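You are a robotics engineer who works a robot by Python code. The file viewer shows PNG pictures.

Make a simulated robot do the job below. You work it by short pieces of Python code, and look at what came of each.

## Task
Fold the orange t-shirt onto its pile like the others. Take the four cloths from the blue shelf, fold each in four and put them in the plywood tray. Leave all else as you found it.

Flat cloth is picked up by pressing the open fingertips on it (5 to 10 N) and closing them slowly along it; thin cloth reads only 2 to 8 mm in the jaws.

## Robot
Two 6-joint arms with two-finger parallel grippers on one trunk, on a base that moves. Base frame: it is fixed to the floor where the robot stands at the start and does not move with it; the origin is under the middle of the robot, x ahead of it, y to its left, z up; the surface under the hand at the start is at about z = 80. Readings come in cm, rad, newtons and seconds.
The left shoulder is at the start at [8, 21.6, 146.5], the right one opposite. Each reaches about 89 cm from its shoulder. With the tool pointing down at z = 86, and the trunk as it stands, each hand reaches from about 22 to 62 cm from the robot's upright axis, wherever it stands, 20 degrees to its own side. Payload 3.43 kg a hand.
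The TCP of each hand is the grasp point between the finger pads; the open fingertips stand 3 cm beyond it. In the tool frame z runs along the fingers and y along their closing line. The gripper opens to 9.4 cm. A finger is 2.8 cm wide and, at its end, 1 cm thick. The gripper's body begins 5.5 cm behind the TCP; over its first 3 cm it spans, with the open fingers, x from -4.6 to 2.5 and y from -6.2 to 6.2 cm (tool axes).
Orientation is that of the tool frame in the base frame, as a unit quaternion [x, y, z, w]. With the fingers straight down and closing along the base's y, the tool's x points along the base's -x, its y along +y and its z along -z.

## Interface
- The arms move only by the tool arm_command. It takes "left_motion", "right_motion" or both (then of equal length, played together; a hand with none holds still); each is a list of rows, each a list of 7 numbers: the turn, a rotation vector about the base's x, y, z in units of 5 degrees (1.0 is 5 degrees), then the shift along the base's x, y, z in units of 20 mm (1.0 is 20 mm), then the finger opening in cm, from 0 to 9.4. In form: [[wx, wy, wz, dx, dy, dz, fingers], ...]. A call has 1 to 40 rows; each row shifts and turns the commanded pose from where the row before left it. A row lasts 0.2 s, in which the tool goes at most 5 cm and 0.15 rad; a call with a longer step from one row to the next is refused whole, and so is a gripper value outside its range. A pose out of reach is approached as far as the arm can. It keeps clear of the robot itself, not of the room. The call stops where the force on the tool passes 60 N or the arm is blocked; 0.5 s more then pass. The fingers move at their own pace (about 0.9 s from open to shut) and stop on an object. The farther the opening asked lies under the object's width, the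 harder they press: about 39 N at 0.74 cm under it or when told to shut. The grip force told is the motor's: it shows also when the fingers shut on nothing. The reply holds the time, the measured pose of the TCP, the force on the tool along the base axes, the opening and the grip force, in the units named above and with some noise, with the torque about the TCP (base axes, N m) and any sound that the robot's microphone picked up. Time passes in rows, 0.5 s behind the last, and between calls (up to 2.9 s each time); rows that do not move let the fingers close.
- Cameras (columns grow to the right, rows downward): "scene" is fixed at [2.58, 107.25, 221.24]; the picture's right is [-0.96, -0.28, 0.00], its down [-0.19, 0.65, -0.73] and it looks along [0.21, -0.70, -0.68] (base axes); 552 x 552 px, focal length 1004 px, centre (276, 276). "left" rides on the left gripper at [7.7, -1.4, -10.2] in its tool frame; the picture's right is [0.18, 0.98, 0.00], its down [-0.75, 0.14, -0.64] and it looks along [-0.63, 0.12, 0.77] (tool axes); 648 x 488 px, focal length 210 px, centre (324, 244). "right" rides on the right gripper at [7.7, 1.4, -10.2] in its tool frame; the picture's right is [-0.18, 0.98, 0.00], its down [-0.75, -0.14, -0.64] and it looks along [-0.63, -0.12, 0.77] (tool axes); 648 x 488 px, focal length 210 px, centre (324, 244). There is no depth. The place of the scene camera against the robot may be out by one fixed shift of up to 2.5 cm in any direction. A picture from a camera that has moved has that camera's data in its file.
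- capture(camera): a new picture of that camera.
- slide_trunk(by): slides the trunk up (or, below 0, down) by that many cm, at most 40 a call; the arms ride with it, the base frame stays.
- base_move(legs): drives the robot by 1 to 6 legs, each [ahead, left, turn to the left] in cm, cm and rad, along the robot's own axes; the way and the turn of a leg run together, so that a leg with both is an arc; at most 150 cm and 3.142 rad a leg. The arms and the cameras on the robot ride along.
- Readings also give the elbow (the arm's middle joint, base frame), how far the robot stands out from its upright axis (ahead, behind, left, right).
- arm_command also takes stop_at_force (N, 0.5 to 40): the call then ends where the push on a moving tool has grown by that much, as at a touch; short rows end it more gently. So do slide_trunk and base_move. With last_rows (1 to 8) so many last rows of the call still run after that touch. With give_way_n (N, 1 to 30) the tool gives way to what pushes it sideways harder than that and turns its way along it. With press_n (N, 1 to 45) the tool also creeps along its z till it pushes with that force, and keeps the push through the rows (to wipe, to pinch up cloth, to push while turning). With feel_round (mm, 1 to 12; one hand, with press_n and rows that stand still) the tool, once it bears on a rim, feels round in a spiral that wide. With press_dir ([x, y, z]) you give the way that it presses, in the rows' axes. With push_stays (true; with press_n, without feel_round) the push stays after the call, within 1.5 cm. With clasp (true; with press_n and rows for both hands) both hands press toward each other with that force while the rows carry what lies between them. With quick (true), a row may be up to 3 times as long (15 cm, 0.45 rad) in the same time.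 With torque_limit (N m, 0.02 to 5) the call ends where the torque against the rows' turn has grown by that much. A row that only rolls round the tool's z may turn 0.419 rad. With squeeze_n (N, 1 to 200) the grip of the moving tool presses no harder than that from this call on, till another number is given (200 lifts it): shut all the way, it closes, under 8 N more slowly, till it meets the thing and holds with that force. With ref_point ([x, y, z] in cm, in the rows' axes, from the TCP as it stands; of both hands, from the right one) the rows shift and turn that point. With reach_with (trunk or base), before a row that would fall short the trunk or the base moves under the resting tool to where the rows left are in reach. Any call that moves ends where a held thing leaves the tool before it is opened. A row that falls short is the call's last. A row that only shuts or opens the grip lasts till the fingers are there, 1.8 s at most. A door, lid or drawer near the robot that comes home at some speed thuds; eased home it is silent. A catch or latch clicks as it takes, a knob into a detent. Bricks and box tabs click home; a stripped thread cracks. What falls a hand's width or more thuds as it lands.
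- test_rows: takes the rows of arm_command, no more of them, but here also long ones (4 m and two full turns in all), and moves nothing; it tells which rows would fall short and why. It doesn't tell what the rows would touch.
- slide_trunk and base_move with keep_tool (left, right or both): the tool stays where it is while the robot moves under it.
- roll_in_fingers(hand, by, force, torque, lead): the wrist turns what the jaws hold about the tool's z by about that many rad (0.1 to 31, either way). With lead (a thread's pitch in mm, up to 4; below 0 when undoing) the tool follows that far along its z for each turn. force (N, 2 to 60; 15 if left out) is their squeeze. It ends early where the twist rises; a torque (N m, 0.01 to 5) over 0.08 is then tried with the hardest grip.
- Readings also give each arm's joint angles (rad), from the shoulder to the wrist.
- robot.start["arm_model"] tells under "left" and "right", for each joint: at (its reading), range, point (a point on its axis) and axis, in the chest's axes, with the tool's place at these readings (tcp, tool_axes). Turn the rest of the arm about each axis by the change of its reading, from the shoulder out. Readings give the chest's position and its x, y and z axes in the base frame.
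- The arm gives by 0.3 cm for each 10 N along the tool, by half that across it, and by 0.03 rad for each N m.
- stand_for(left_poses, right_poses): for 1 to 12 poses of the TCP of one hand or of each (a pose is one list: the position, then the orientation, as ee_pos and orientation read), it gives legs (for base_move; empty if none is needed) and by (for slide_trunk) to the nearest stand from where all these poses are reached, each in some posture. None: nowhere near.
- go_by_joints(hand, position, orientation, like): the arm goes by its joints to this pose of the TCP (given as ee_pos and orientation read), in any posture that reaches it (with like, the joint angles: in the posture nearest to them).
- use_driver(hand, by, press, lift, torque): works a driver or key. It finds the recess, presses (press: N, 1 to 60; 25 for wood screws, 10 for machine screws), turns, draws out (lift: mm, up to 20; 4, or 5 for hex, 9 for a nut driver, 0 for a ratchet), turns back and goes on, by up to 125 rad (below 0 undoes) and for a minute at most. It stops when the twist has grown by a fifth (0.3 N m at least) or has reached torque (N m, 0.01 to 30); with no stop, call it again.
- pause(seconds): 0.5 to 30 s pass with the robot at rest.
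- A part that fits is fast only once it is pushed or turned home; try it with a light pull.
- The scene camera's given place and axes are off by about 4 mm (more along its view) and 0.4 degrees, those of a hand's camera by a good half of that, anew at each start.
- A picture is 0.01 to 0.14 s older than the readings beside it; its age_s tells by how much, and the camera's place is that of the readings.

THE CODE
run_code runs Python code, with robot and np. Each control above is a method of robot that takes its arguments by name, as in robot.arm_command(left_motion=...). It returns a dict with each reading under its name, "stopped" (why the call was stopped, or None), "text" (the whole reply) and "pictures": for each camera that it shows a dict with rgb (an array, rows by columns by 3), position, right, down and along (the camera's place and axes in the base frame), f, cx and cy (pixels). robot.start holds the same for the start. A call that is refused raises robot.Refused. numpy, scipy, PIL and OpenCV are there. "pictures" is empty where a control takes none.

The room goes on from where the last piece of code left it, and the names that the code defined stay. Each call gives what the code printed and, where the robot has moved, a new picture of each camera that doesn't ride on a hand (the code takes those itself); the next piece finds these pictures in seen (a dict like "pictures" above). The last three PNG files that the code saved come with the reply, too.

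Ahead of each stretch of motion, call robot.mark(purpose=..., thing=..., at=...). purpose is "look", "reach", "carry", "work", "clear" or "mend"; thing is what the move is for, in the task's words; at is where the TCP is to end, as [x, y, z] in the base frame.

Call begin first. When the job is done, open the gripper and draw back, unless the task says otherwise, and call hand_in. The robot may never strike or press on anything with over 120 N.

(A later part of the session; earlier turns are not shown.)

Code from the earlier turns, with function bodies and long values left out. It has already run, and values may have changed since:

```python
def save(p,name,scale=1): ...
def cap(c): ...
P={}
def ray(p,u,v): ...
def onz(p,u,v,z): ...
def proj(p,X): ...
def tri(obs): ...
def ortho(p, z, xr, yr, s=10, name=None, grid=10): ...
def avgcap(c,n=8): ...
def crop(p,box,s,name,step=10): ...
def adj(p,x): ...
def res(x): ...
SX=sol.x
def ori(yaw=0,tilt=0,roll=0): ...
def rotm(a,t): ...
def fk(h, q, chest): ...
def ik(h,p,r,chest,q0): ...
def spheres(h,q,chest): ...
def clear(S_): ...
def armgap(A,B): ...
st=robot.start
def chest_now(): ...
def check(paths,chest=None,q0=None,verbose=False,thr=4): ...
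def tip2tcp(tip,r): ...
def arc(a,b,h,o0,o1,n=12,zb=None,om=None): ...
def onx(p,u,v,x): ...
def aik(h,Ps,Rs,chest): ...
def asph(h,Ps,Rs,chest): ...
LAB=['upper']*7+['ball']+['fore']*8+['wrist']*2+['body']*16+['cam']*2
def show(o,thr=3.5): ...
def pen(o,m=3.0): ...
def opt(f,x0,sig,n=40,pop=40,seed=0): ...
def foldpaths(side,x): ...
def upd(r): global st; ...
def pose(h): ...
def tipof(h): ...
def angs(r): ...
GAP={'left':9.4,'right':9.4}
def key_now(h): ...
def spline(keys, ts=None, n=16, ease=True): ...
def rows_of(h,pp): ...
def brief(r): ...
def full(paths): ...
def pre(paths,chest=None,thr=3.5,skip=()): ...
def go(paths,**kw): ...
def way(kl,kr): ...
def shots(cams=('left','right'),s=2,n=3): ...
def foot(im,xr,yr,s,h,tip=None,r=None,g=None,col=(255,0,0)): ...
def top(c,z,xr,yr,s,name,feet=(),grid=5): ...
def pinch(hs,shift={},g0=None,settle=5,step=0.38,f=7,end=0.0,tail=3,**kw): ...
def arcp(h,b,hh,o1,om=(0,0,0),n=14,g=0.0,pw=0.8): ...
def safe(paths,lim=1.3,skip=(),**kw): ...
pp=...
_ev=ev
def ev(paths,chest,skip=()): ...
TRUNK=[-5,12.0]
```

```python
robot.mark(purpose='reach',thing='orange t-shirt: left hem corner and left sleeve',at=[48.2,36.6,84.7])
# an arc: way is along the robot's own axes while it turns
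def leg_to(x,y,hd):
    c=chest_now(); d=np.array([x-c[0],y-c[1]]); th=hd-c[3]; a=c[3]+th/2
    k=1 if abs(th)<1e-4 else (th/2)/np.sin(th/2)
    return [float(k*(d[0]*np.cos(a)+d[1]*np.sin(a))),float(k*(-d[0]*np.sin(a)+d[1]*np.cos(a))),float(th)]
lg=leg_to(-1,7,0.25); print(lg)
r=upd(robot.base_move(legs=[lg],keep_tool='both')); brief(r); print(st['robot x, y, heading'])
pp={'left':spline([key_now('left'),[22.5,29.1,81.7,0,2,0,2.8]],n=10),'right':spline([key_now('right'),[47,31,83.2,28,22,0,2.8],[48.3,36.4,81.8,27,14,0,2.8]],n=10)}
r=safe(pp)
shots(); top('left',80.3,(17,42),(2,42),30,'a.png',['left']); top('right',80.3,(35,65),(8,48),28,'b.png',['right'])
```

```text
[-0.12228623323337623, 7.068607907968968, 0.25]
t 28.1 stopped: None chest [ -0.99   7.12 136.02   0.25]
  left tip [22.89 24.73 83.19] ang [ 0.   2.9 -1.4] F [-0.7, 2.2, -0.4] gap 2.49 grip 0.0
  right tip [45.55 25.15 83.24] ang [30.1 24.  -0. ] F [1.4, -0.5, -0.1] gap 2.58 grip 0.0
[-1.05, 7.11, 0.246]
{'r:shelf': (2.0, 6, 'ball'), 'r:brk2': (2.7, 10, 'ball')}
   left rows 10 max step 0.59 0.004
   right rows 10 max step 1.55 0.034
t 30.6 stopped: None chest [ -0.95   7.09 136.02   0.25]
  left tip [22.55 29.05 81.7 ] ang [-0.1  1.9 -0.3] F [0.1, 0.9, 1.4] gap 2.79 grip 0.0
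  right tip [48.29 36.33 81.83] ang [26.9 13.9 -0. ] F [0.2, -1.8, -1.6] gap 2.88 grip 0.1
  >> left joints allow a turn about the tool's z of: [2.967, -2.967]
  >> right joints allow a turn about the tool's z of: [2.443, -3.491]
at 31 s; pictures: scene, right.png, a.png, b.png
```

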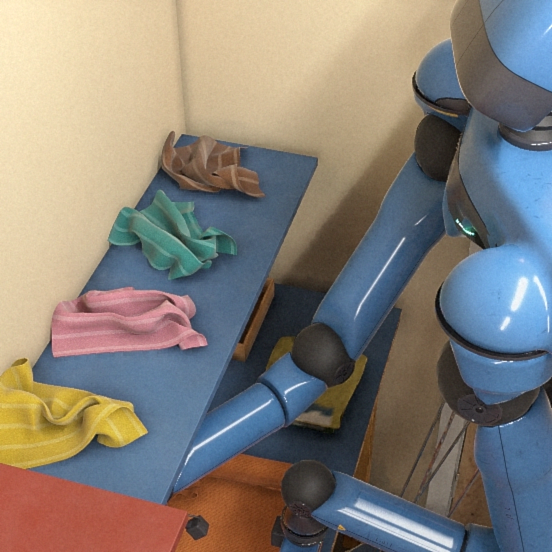

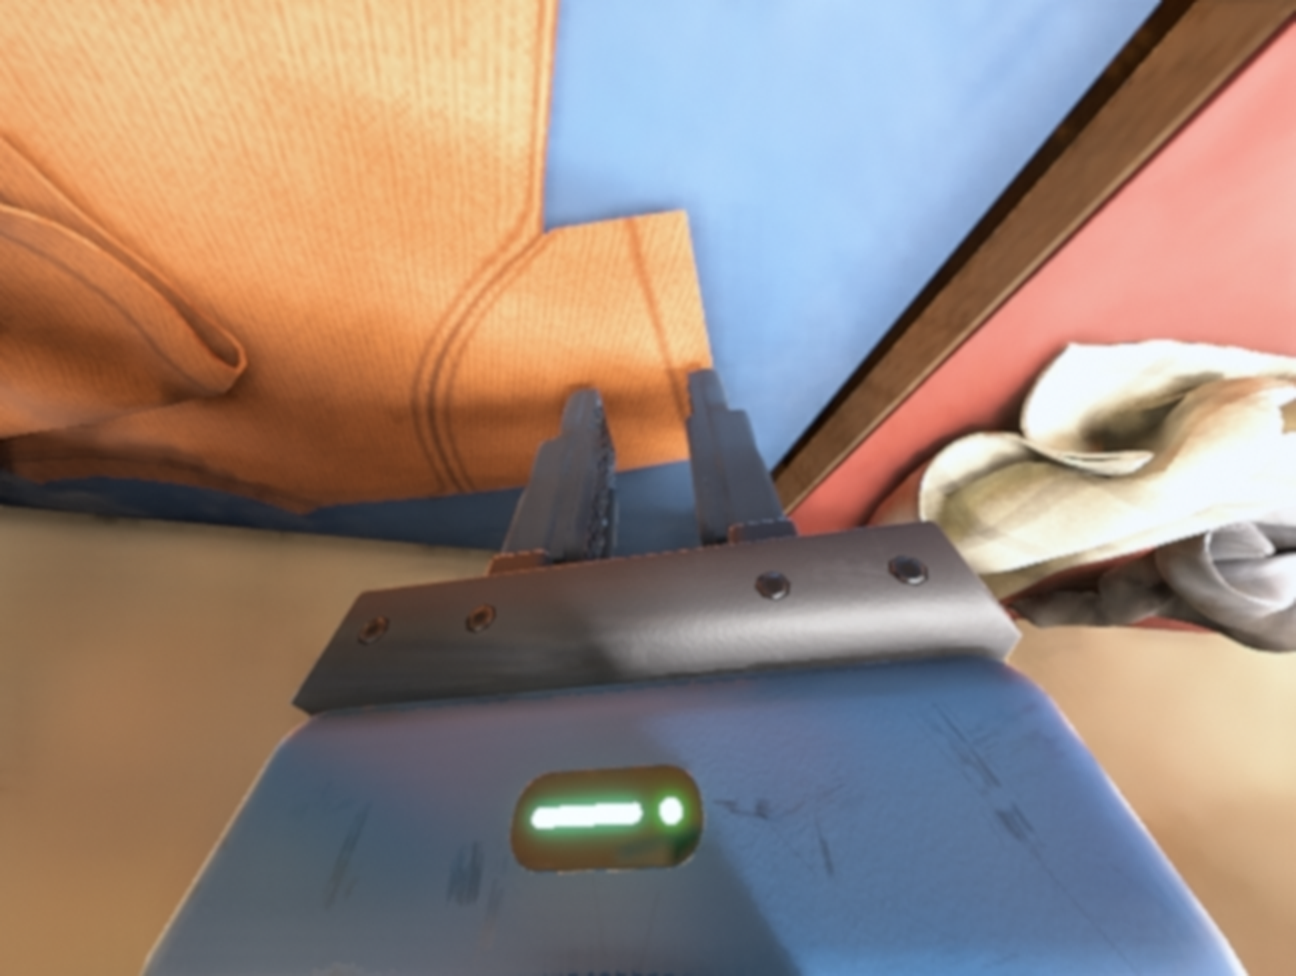

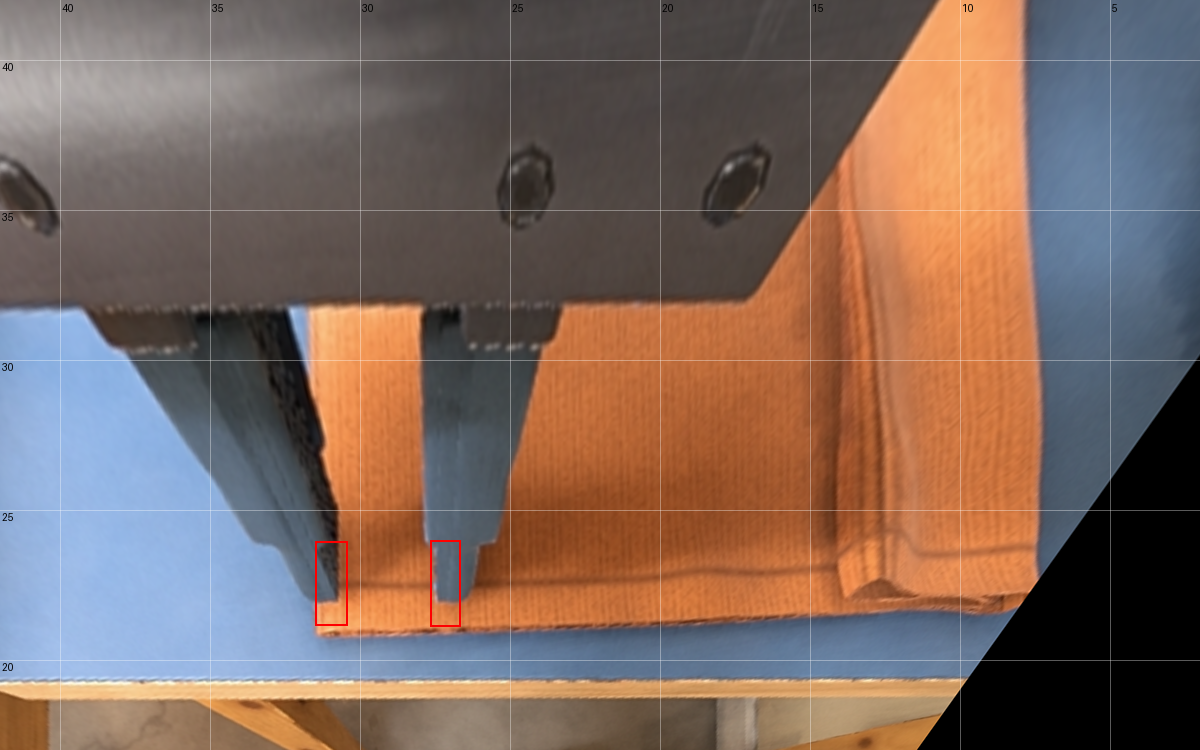

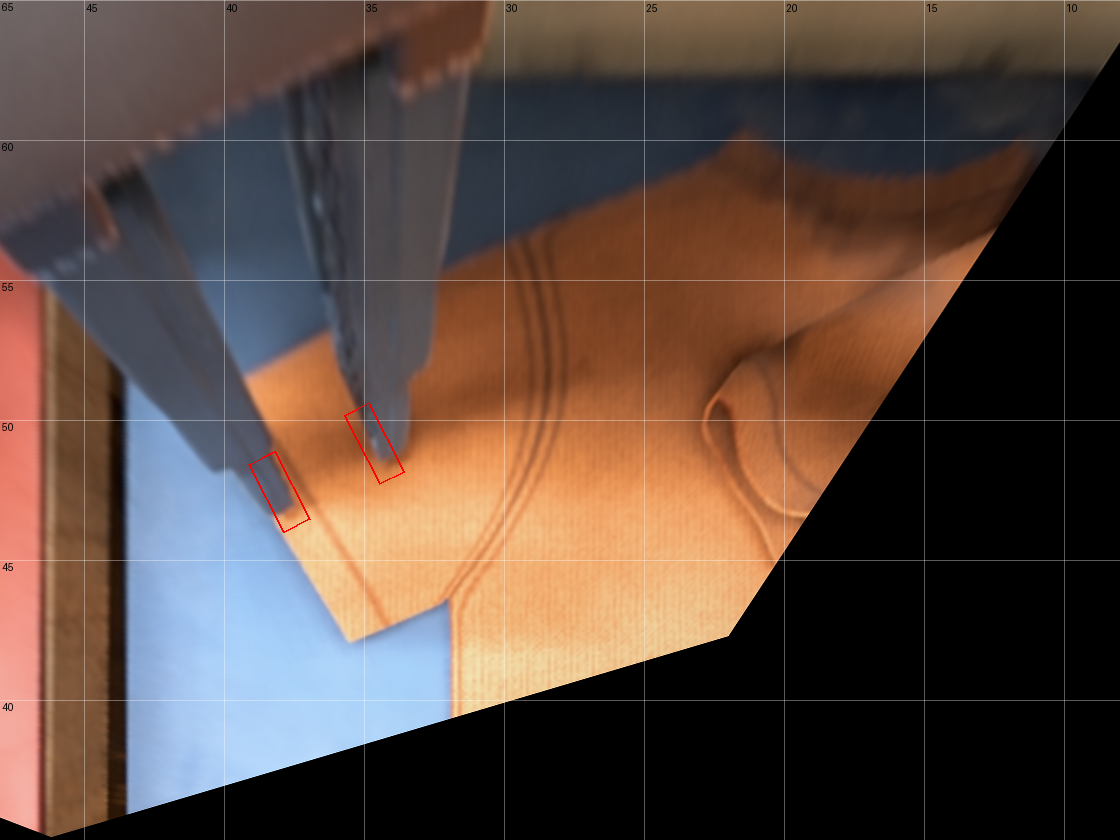

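```python
def pinch(hs,shift={},settle=4,step=0.4,f=7,tail=3,**kw):
    a={}; g0={h:GAP[h] for h in hs}; n=max(1,int(np.floor((max(g0.values())-0.8)/step)))
    for h in hs:
        sh=np.array(shift.get(h,[0,0,0]),float)/(n+1)/2
        gs=list(np.linspace(g0[h],0.8,n+1)[1:])+[0.0]
        a[h+'_motion']=[[0]*6+[g0[h]]]*settle+[[0,0,0,*sh,float(g)] for g in gs]+[[0]*7]*tail
        GAP[h]=0.0
    r=upd(robot.arm_command(**a,press_n=f,**kw)); brief(r); return r
robot.mark(purpose='reach',thing='orange t-shirt: pinch left hem corner and cuff',at=[48.6,35.6,83.2])
pp={'left':spline([key_now('left'),[22.5,29.25,80.35,0,2,0,2.8]],n=3),'right':spline([key_now('right'),[48.4,36.5,80.55,28,10,0,2.8]],n=3)}
r=safe(pp)
if r: r=pinch(['left','right'],{'left':[0,-1.0,0],'right':[0.47,-0.88,0]})
shots()
```

```text
{'r:reach': (3.0, 3, ''), 'r:shelf': (2.0, 3, 'fore'), 'r:brk2': (2.7, 0, 'ball')}
   left rows 3 max step 0.58 0.003
   right rows 3 max step 0.55 0.03
t 32.1 stopped: None chest [ -0.97   7.08 136.02   0.25]
  left tip [22.5  29.27 80.38] ang [-0.2  2.2  0.3] F [0.9, 0.1, 2.0] gap 2.79 grip 0.0
  right tip [48.41 36.53 80.54] ang [28.1 10.1  0.2] F [0.2, -2.0, -2.0] gap 2.79 grip 0.1
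  >> left joints allow a turn about the tool's z of: [2.967, -2.967]
  >> right joints allow a turn about the tool's z of: [2.443, -3.491]
t 34.7 stopped: None chest [ -1.11   7.06 136.02   0.25]
  left tip [22.43 28.28 80.27] ang [-0.2  2.2  0.3] F [1.7, 4.2, 6.2] gap 0.21 grip 35.4
  right tip [48.92 35.9  80.42] ang [28.2 10.   0.2] F [-0.8, 2.2, 7.3] gap 0.36 grip 38.9
  >> left joints allow a turn about the tool's z of: [2.967, -2.793]
  >> right joints allow a turn about the tool's z of: [2.443, -3.316]
at 35 s; pictures: scene, left.png, right.png
```

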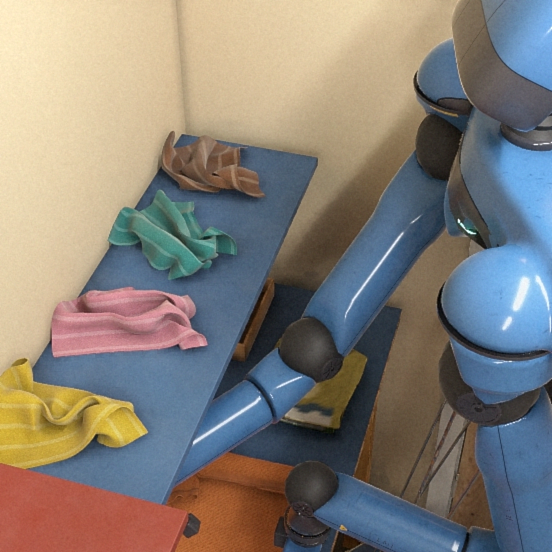

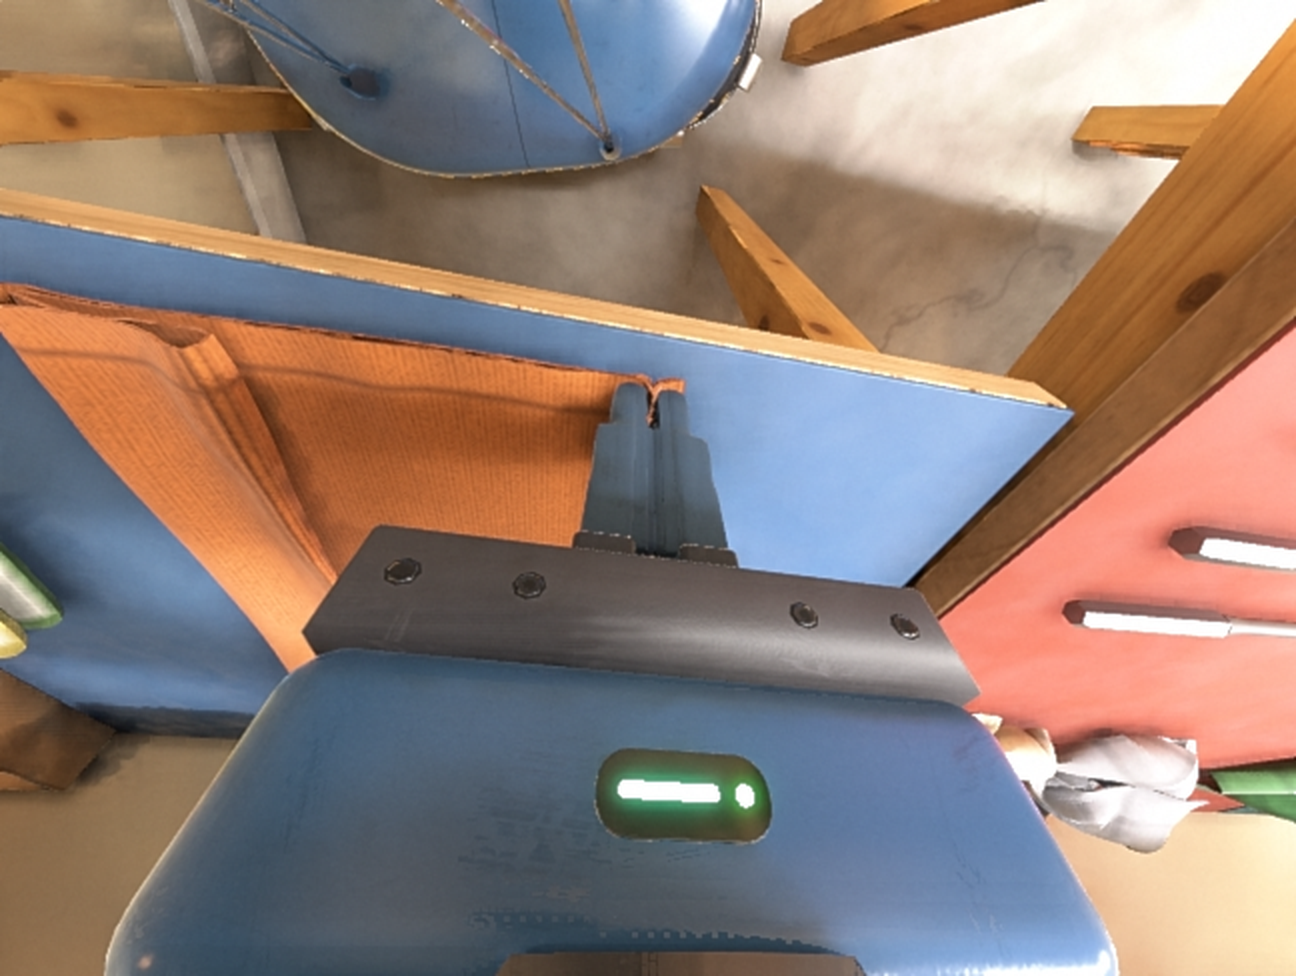

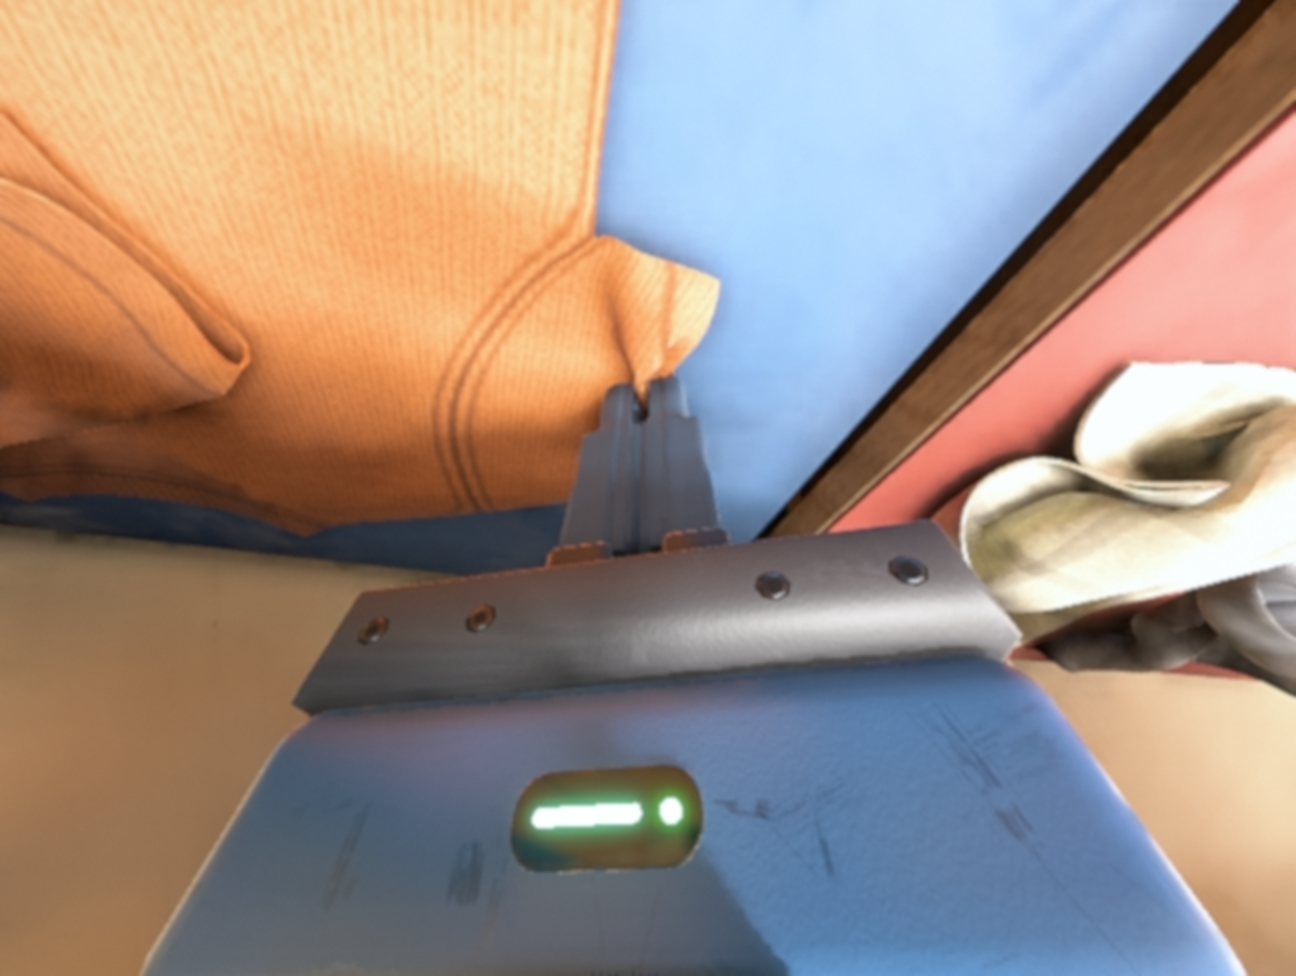

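```python
P['left']=avgcap('left',10); crop(P['left'],(285,170,365,230),14,'c.png')
```

```text
at 35 s; pictures: c.png
```

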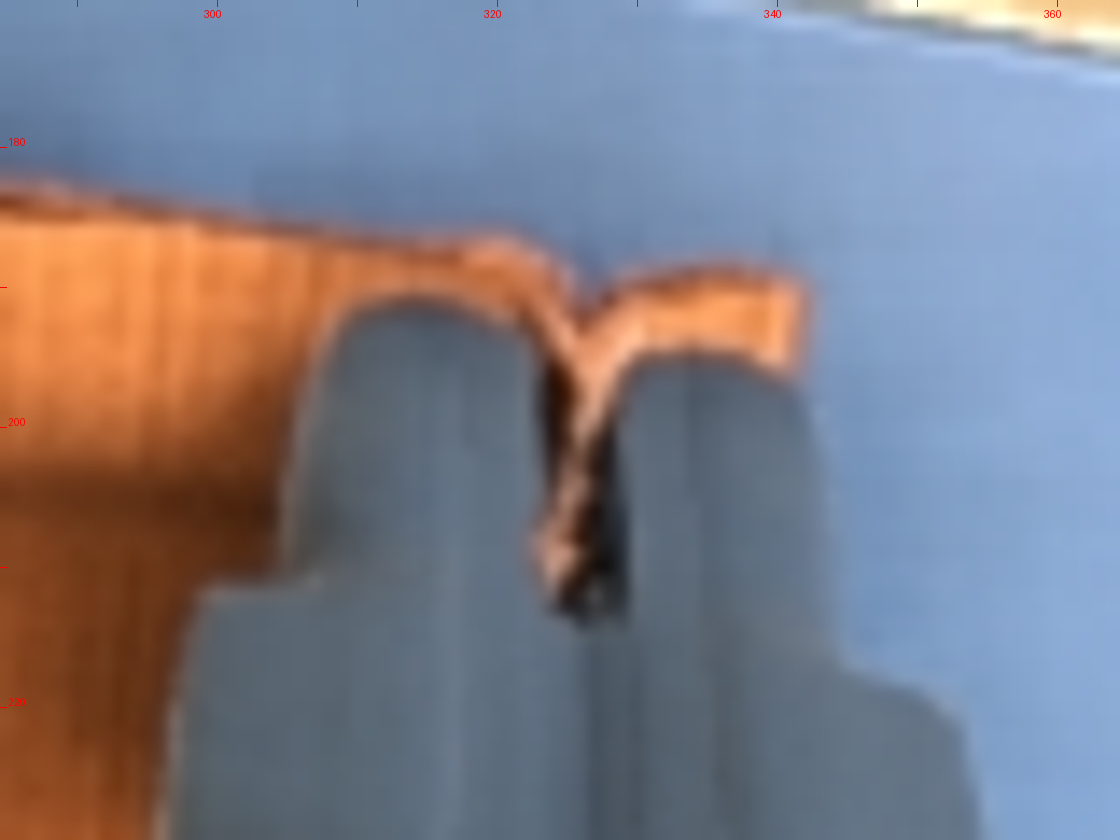

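```python
pp={'left':arcp('left',(22.7,21.1,81.6),2.6,(-4,12,28),om=(0,5,0),n=18),'right':arcp('right',(48.8,13.9,82.5),5.2,(-27,10,25),om=(0,32,0),n=18)}
robot.mark(purpose='work',thing='orange t-shirt: fold the left side in',at=pp['right'][-1][0].round(1).tolist())
print(robot.test_rows(**{h+'_motion':rows_of(h,p).tolist() for h,p in pp.items()})['text'])
r=safe(pp)
if r: shots(); top('left',80.6,(17,42),(2,42),30,'a.png',['left']); top('right',80.8,(35,65),(0,40),28,'b.png',['right'])
```

```text
left hand would fall short: row 15, 16, 17 (row 15: the arm would meet the robot's body; short by 0.5 cm and 0.017 rad; no clear posture reaches the last pose from here; it does with the base -7.1 cm ahead and -7.1 to the left; it does with the tool turned by [-0.262, 0.017, -0.052] rad about the base axes; with reach_with the robot looks for a place from which the rows are in reach)
{'l:joint': (1.5, 18, 'j6'), 'r:reach': (3.1, 0, ''), 'r:shelf': (2.1, 0, 'fore'), 'r:brk2': (3.4, 0, 'ball')}
   left rows 18 max step 0.85 0.05
   right rows 18 max step 2.13 0.093
t 38.8 stopped: None chest [ -0.98   7.08 136.02   0.25]
  left tip [22.73 21.97 82.78] ang [-3.3 13.9 24.5] F [-0.2, 0.9, 1.2] gap 0.21 grip 34.8
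  right tip [48.8  14.93 83.9 ] ang [-23.9  22.4  23.3] F [0.1, 0.5, -2.3] gap 0.36 grip 39.2
  >> left hand out of reach, approached as far as the arm can: row 15 (row 15: the arm would meet the robot's body; short by 0.5 cm and 0.017 rad)
  >> left joints allow a turn about the tool's z of: [3.665, -2.269]
  >> right joints allow a turn about the tool's z of: [1.92, -4.014]
at 39 s; pictures: scene, right.png, a.png, b.png
```

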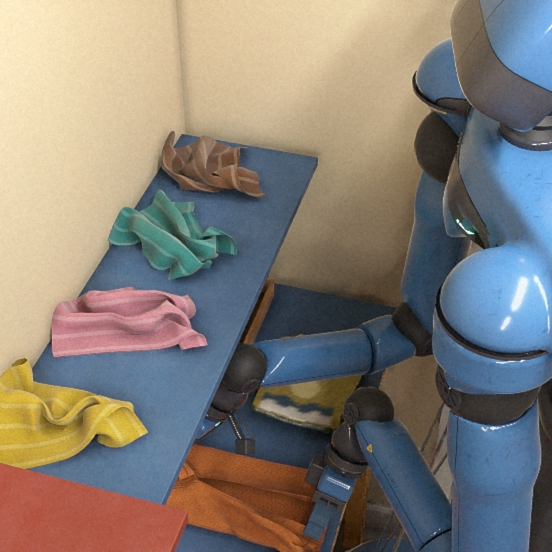

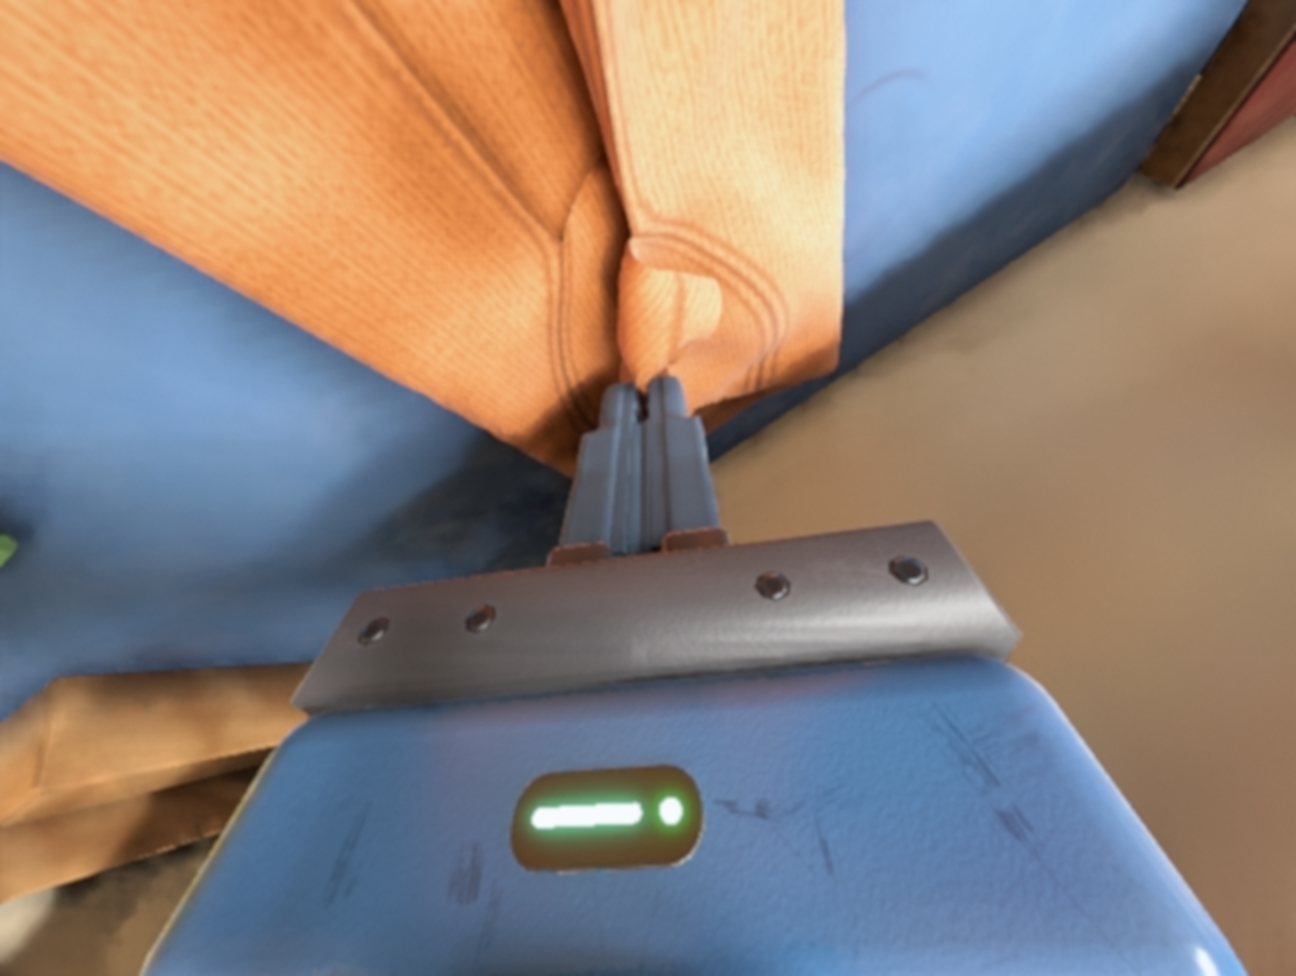

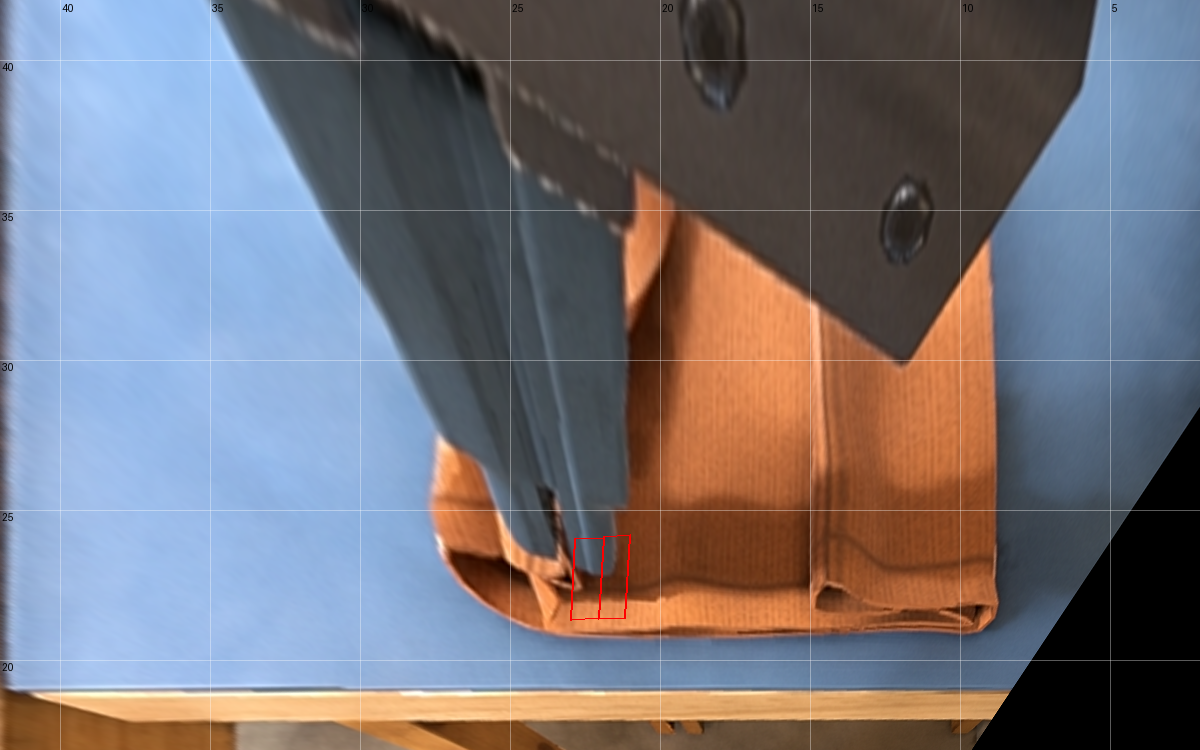

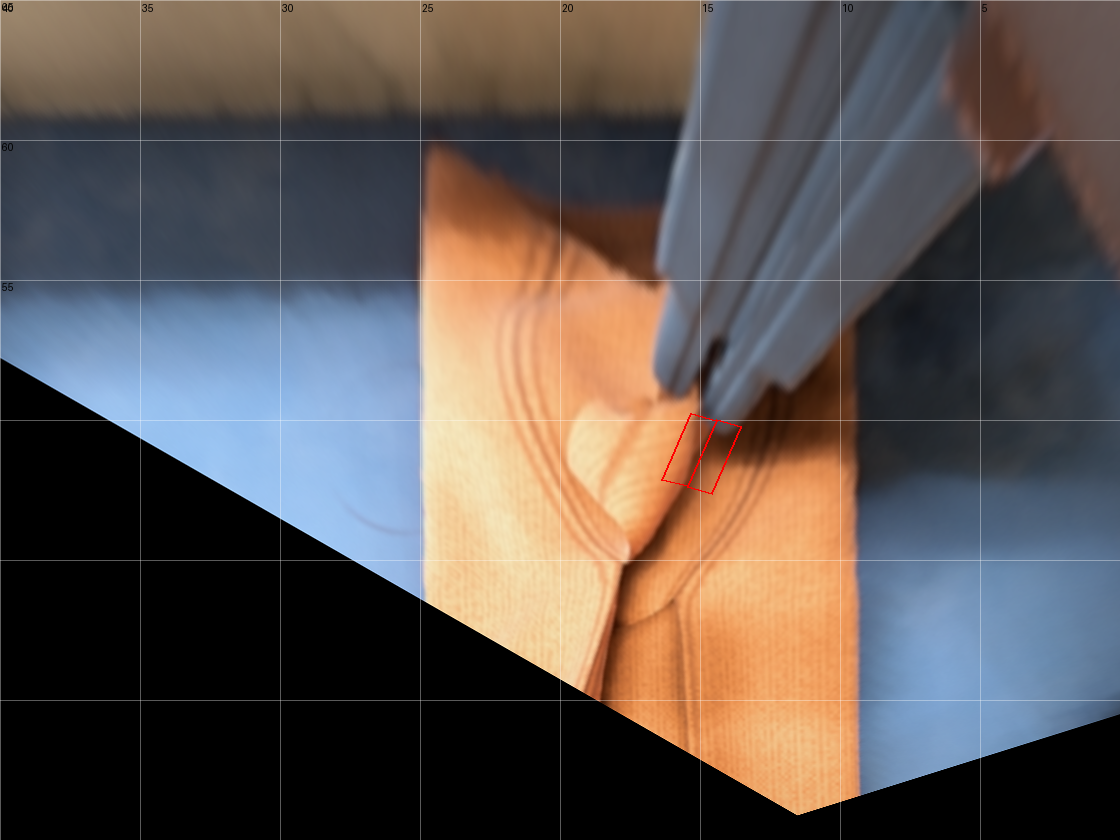

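```python
P['left']=avgcap('left',8); crop(P['left'],(200,130,400,260),6,'c.png'); save(P['left'],'left.png',2)
print(st['left_elbow'],st['right_elbow'],st['left_joint angles']); show(ev({h:[(*pose(h),0)] for h in ['left','right']},chest_now()),9)
P['scene']=adj(avgcap('scene',6),SX); crop(P['scene'],(160,420,360,552),6,'b.png')
```

```text
[-4.2, 36.3, 100.6] [13.4, -10.8, 99.6] [-1.089, -0.337, 0.0, 2.117, -0.492, -1.894, 0.705]
{'l:joint': (2.3, 0, 'j6'), 'l:table': (7.9, 0, 'body'), 'r:shelf': (3.1, 0, 'ball'), 'r:table': (8.7, 0, 'body'), 'arms': (7.5, 0, 'ball/fore')}
at 39 s; pictures: c.png, left.png, b.png
```

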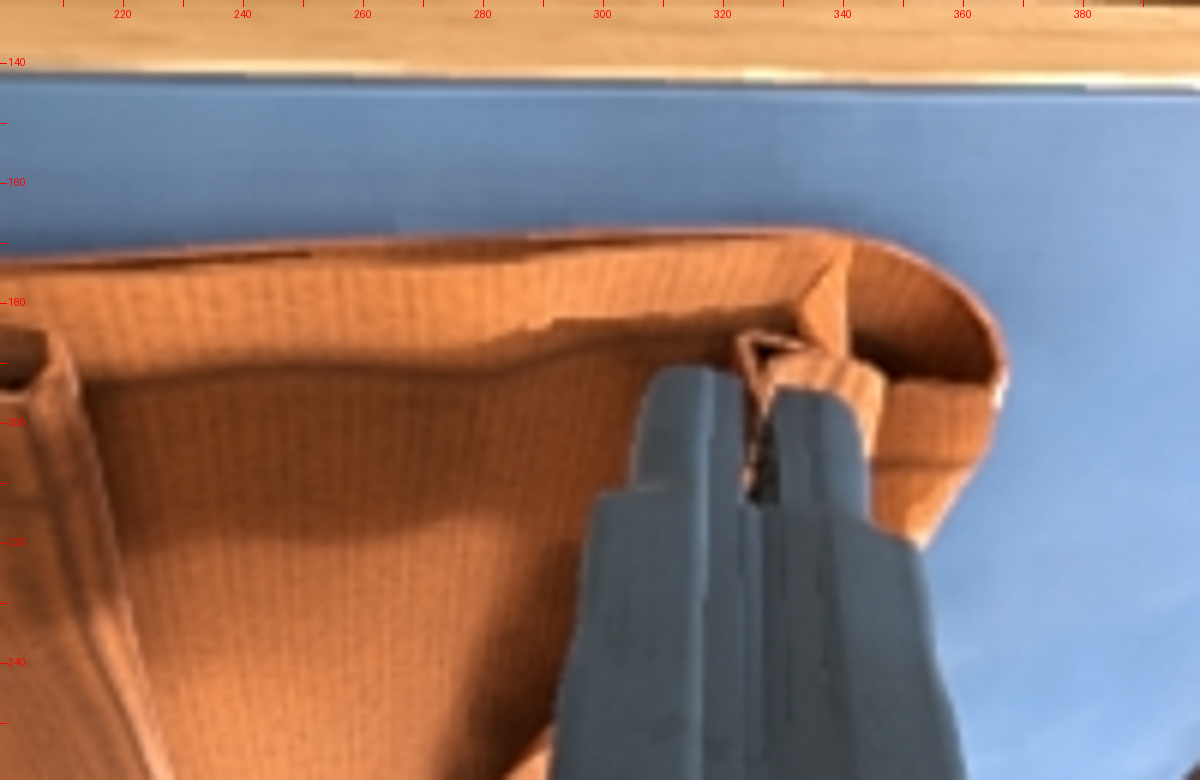

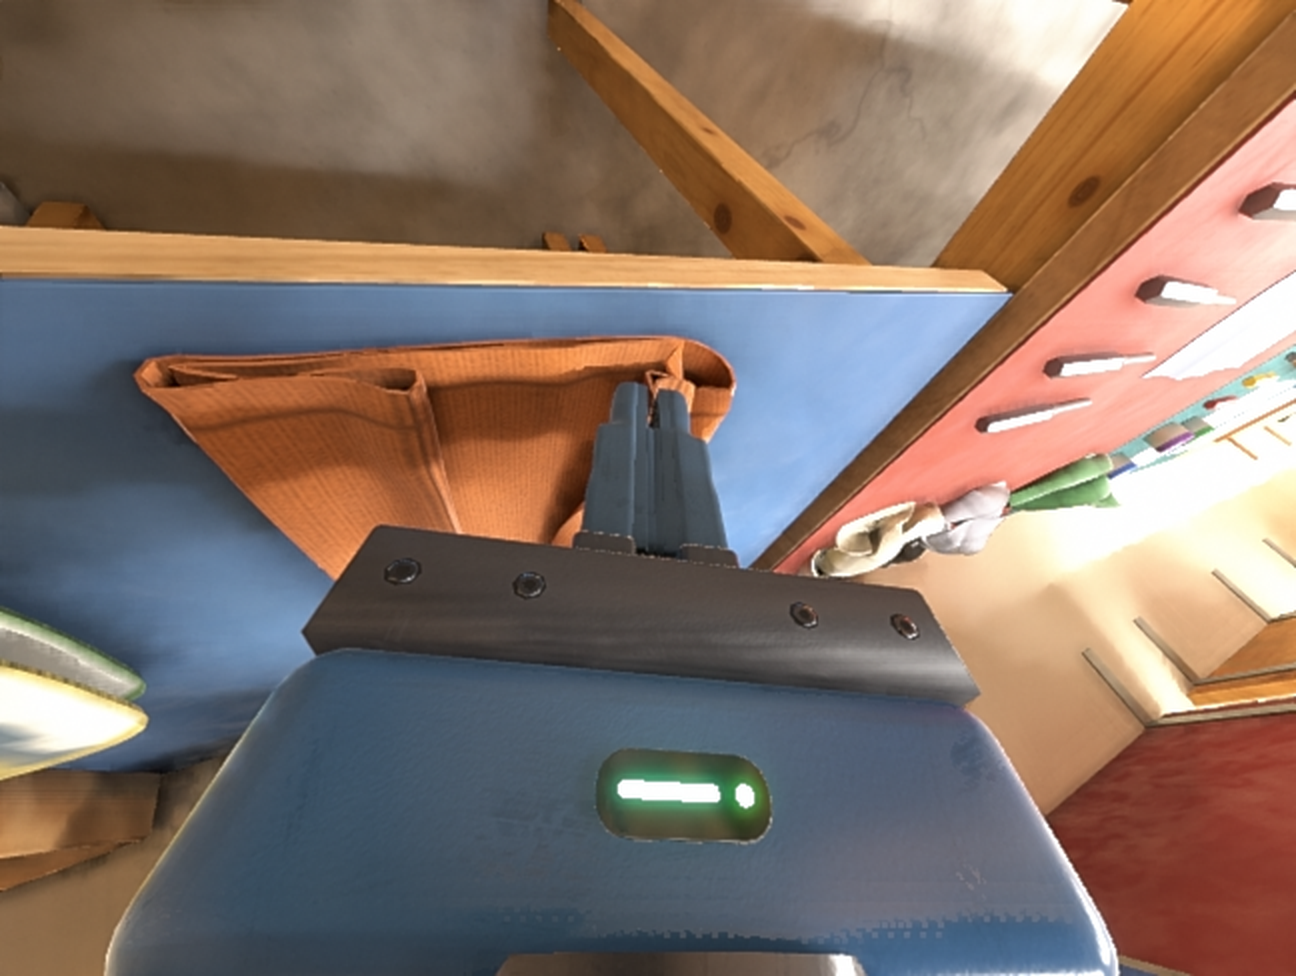

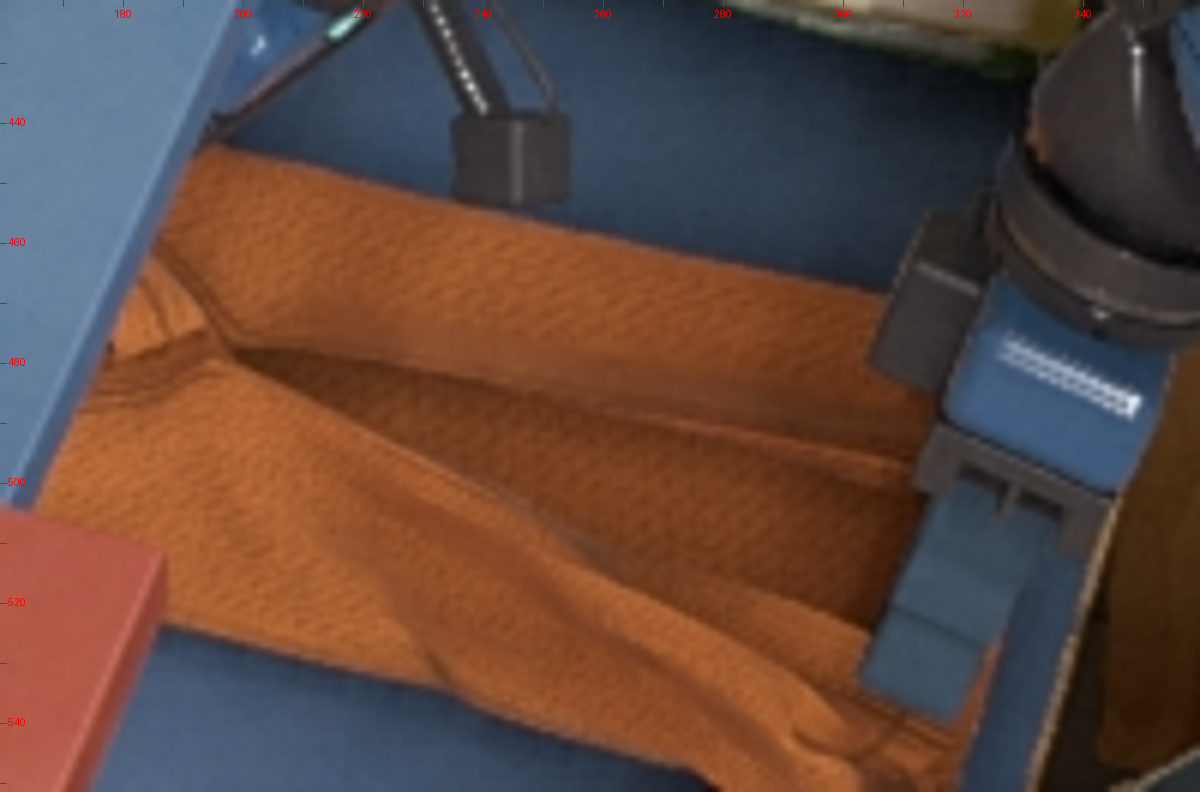

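```python
def safe(paths,lim=1.3,skip=(),dry=False,**kw):
    o=pre(paths,skip=skip)
    bad={k:v for k,v in o.items() if (v[0]<(lim if k.split(':')[-1] not in('joint','dq','reach','trunk') else 0.2)) and v[1]>0}
    t=robot.test_rows(**{h+'_motion':rows_of(h,p).tolist() for h,p in paths.items()})['text']
    if 'short' in t: print(t); bad['test']=1
    if bad: print('NOT RUN',bad); return None
    if dry: print('ok (dry)'); return None
    return go(paths,**kw)
robot.mark(purpose='work',thing='orange t-shirt: lay the left side down',at=[48.3,13.9,85.3])
pp={'left':spline([key_now('left'),[22.9,19.2,81.9,-3,3,10,0]],n=6),'right':spline([key_now('right'),[48.8,15.0,82.6,-27,10,22,0]],n=6)}
r=safe(pp)
if r:
    robot.mark(purpose='clear',thing='orange t-shirt: let go and smooth the left flap',at=[45,7.5,86.5])
    pp={'left':spline([key_now('left'),[22.9,19.0,82.0,-3,2,4,1.8],[22.9,16.3,82.05,-3,2,-4,1.8],[22.9,14.0,82.4,-3,2,-8,2.0],[23,13,84.0,-3,2,-8,2.4]],[0,.3,.55,.78,1],n=14,ease=False),
    'right':spline([key_now('right'),[48.6,14.6,82.7,-28,10,12,1.9],[47.3,12.2,82.5,-29,11,4,2.0],[45.9,9.8,82.6,-30,14,0,2.2],[45.2,8.6,84.2,-28,26,0,2.6]],[0,.3,.55,.78,1],n=14,ease=False)}
    r=safe(pp)
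shots(); top('left',80.7,(17,42),(2,42),30,'a.png',['left']); top('right',80.8,(35,65),(0,40),28,'b.png',['right']); save(P['left'],'left.png',2)
```

```text
{'l:joint': (2.3, 0, 'j6'), 'r:shelf': (2.9, 4, 'ball')}
   left rows 6 max step 0.48 0.067
   right rows 6 max step 0.26 0.048
t 40.3 stopped: None chest [ -0.94   7.07 136.02   0.25]
  left tip [22.89 19.26 81.89] ang [-2.8  3.   9.9] F [-1.4, 1.8, 2.1] gap 0.21 grip 34.9
  right tip [48.86 14.95 82.53] ang [-27.   10.2  22.3] F [1.3, -2.2, -0.9] gap 0.36 grip 38.9
  >> left joints allow a turn about the tool's z of: [3.491, -2.443]
  >> right joints allow a turn about the tool's z of: [1.92, -4.014]
{'l:joint': (2.5, 0, 'j6'), 'r:shelf': (1.5, 6, 'ball'), 'arms': (2.3, 14, 'body/fore')}
   left rows 14 max step 0.85 0.044
   right rows 14 max step 0.85 0.09
t 43.7 stopped: None chest [ -0.94   7.08 136.02   0.25]
  left tip [22.97 12.98 84.04] ang [-3.1  1.8 -7.8] F [-0.9, 2.6, -0.4] gap 2.49 grip 0.2
  right tip [45.21  8.63 84.25] ang [-28.4  25.8   0.1] F [0.4, 0.4, -0.2] gap 2.64 grip 0.1
  >> left joints allow a turn about the tool's z of: [3.491, -1.222]
  >> right joints allow a turn about the tool's z of: [1.745, -4.189]
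at 44 s; pictures: scene, a.png, b.png, left.png
```

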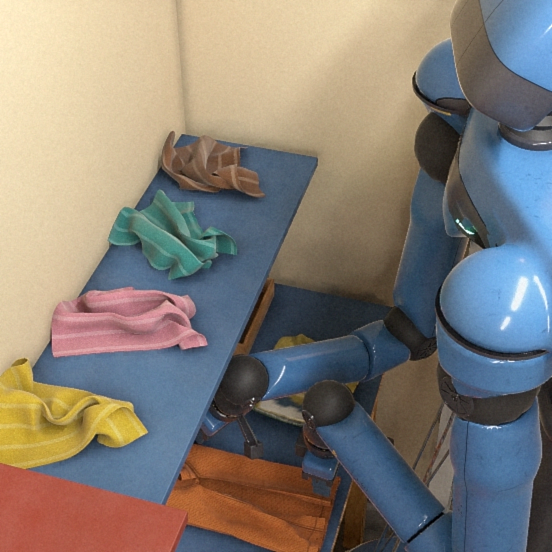

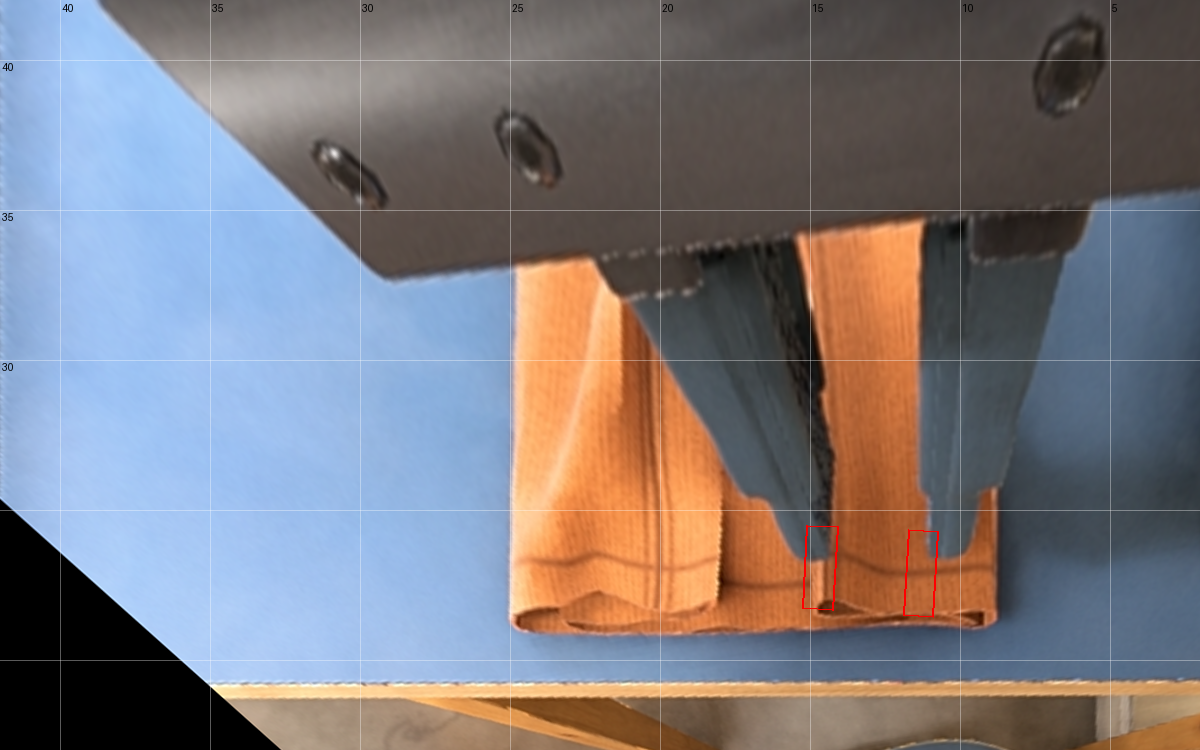

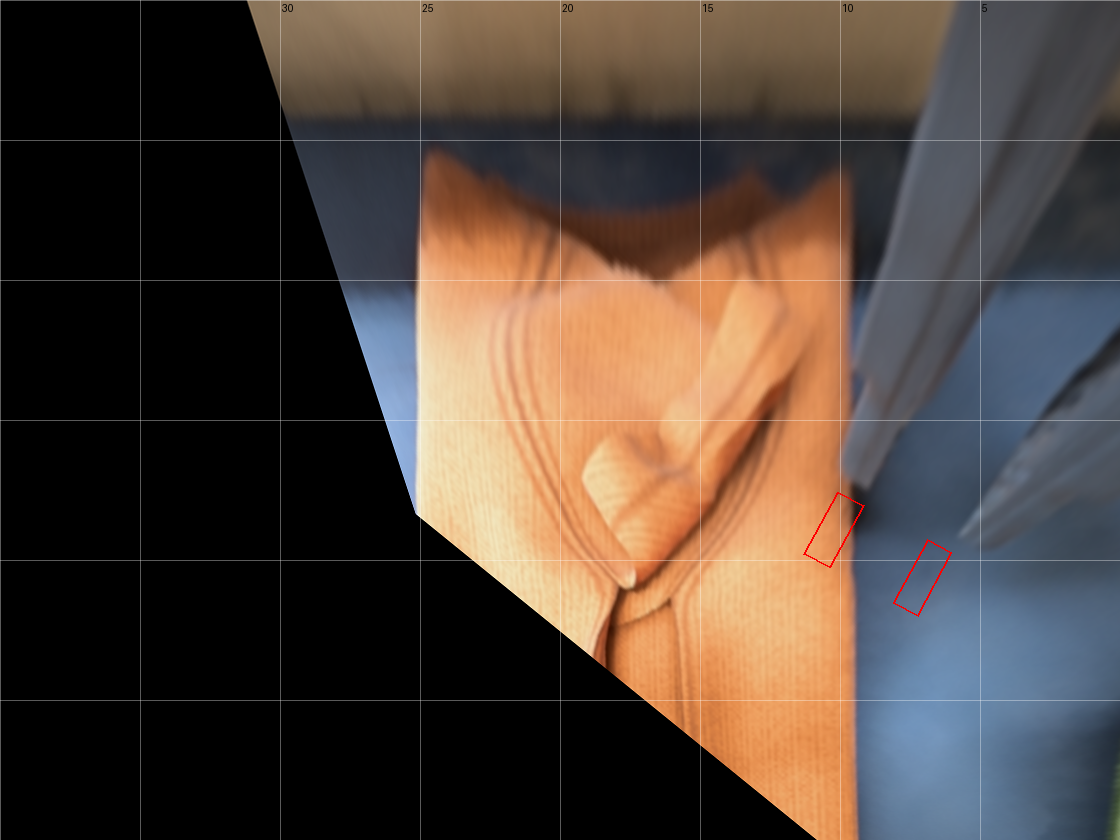

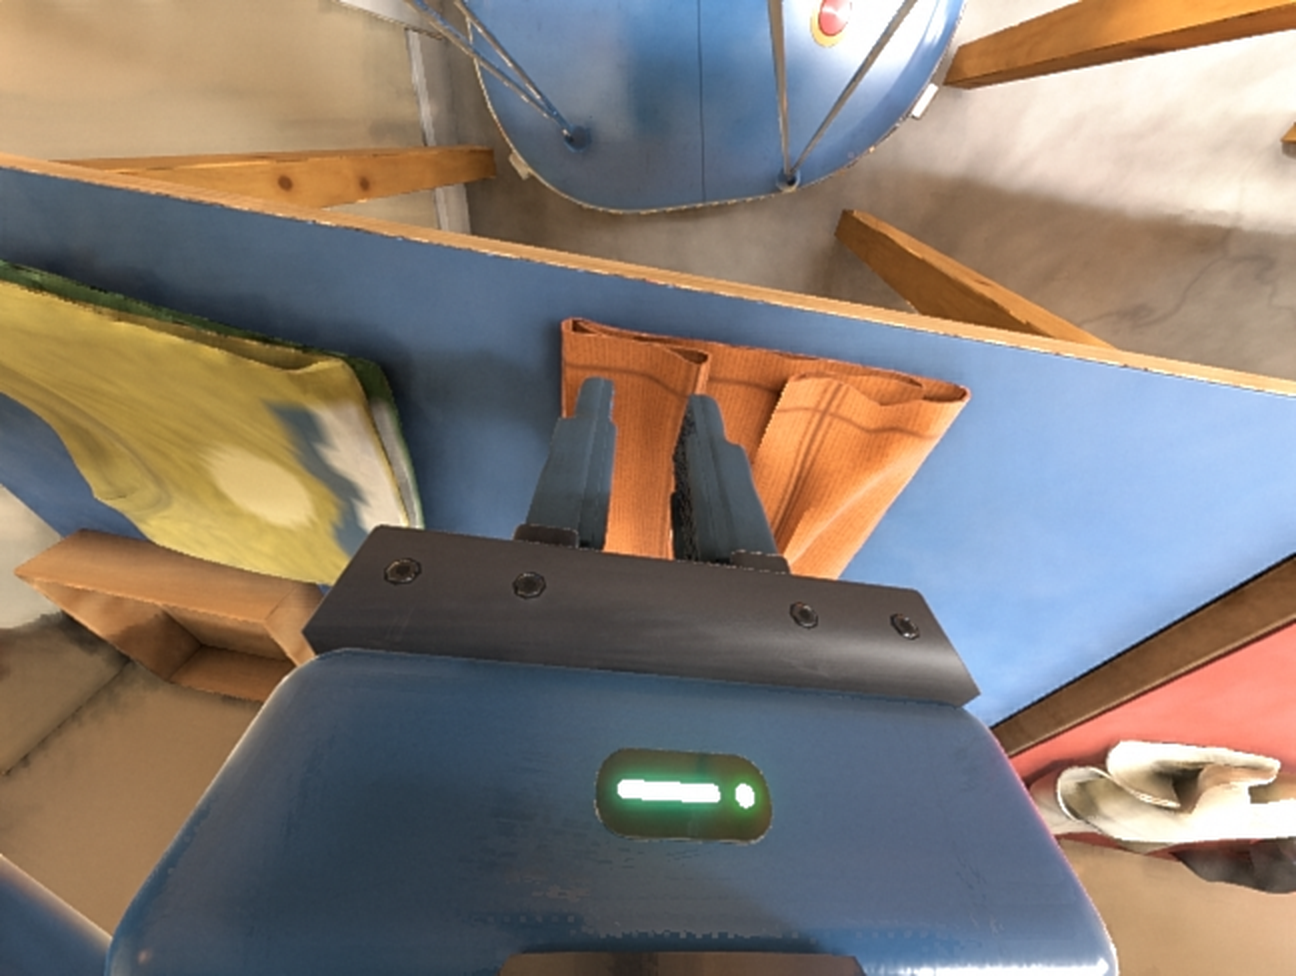

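```python
P['right']=avgcap('right',8); save(P['right'],'right.png',2); crop(P['right'],(330,40,600,260),5,'c.png')
```

```text
at 44 s; pictures: right.png, c.png
```

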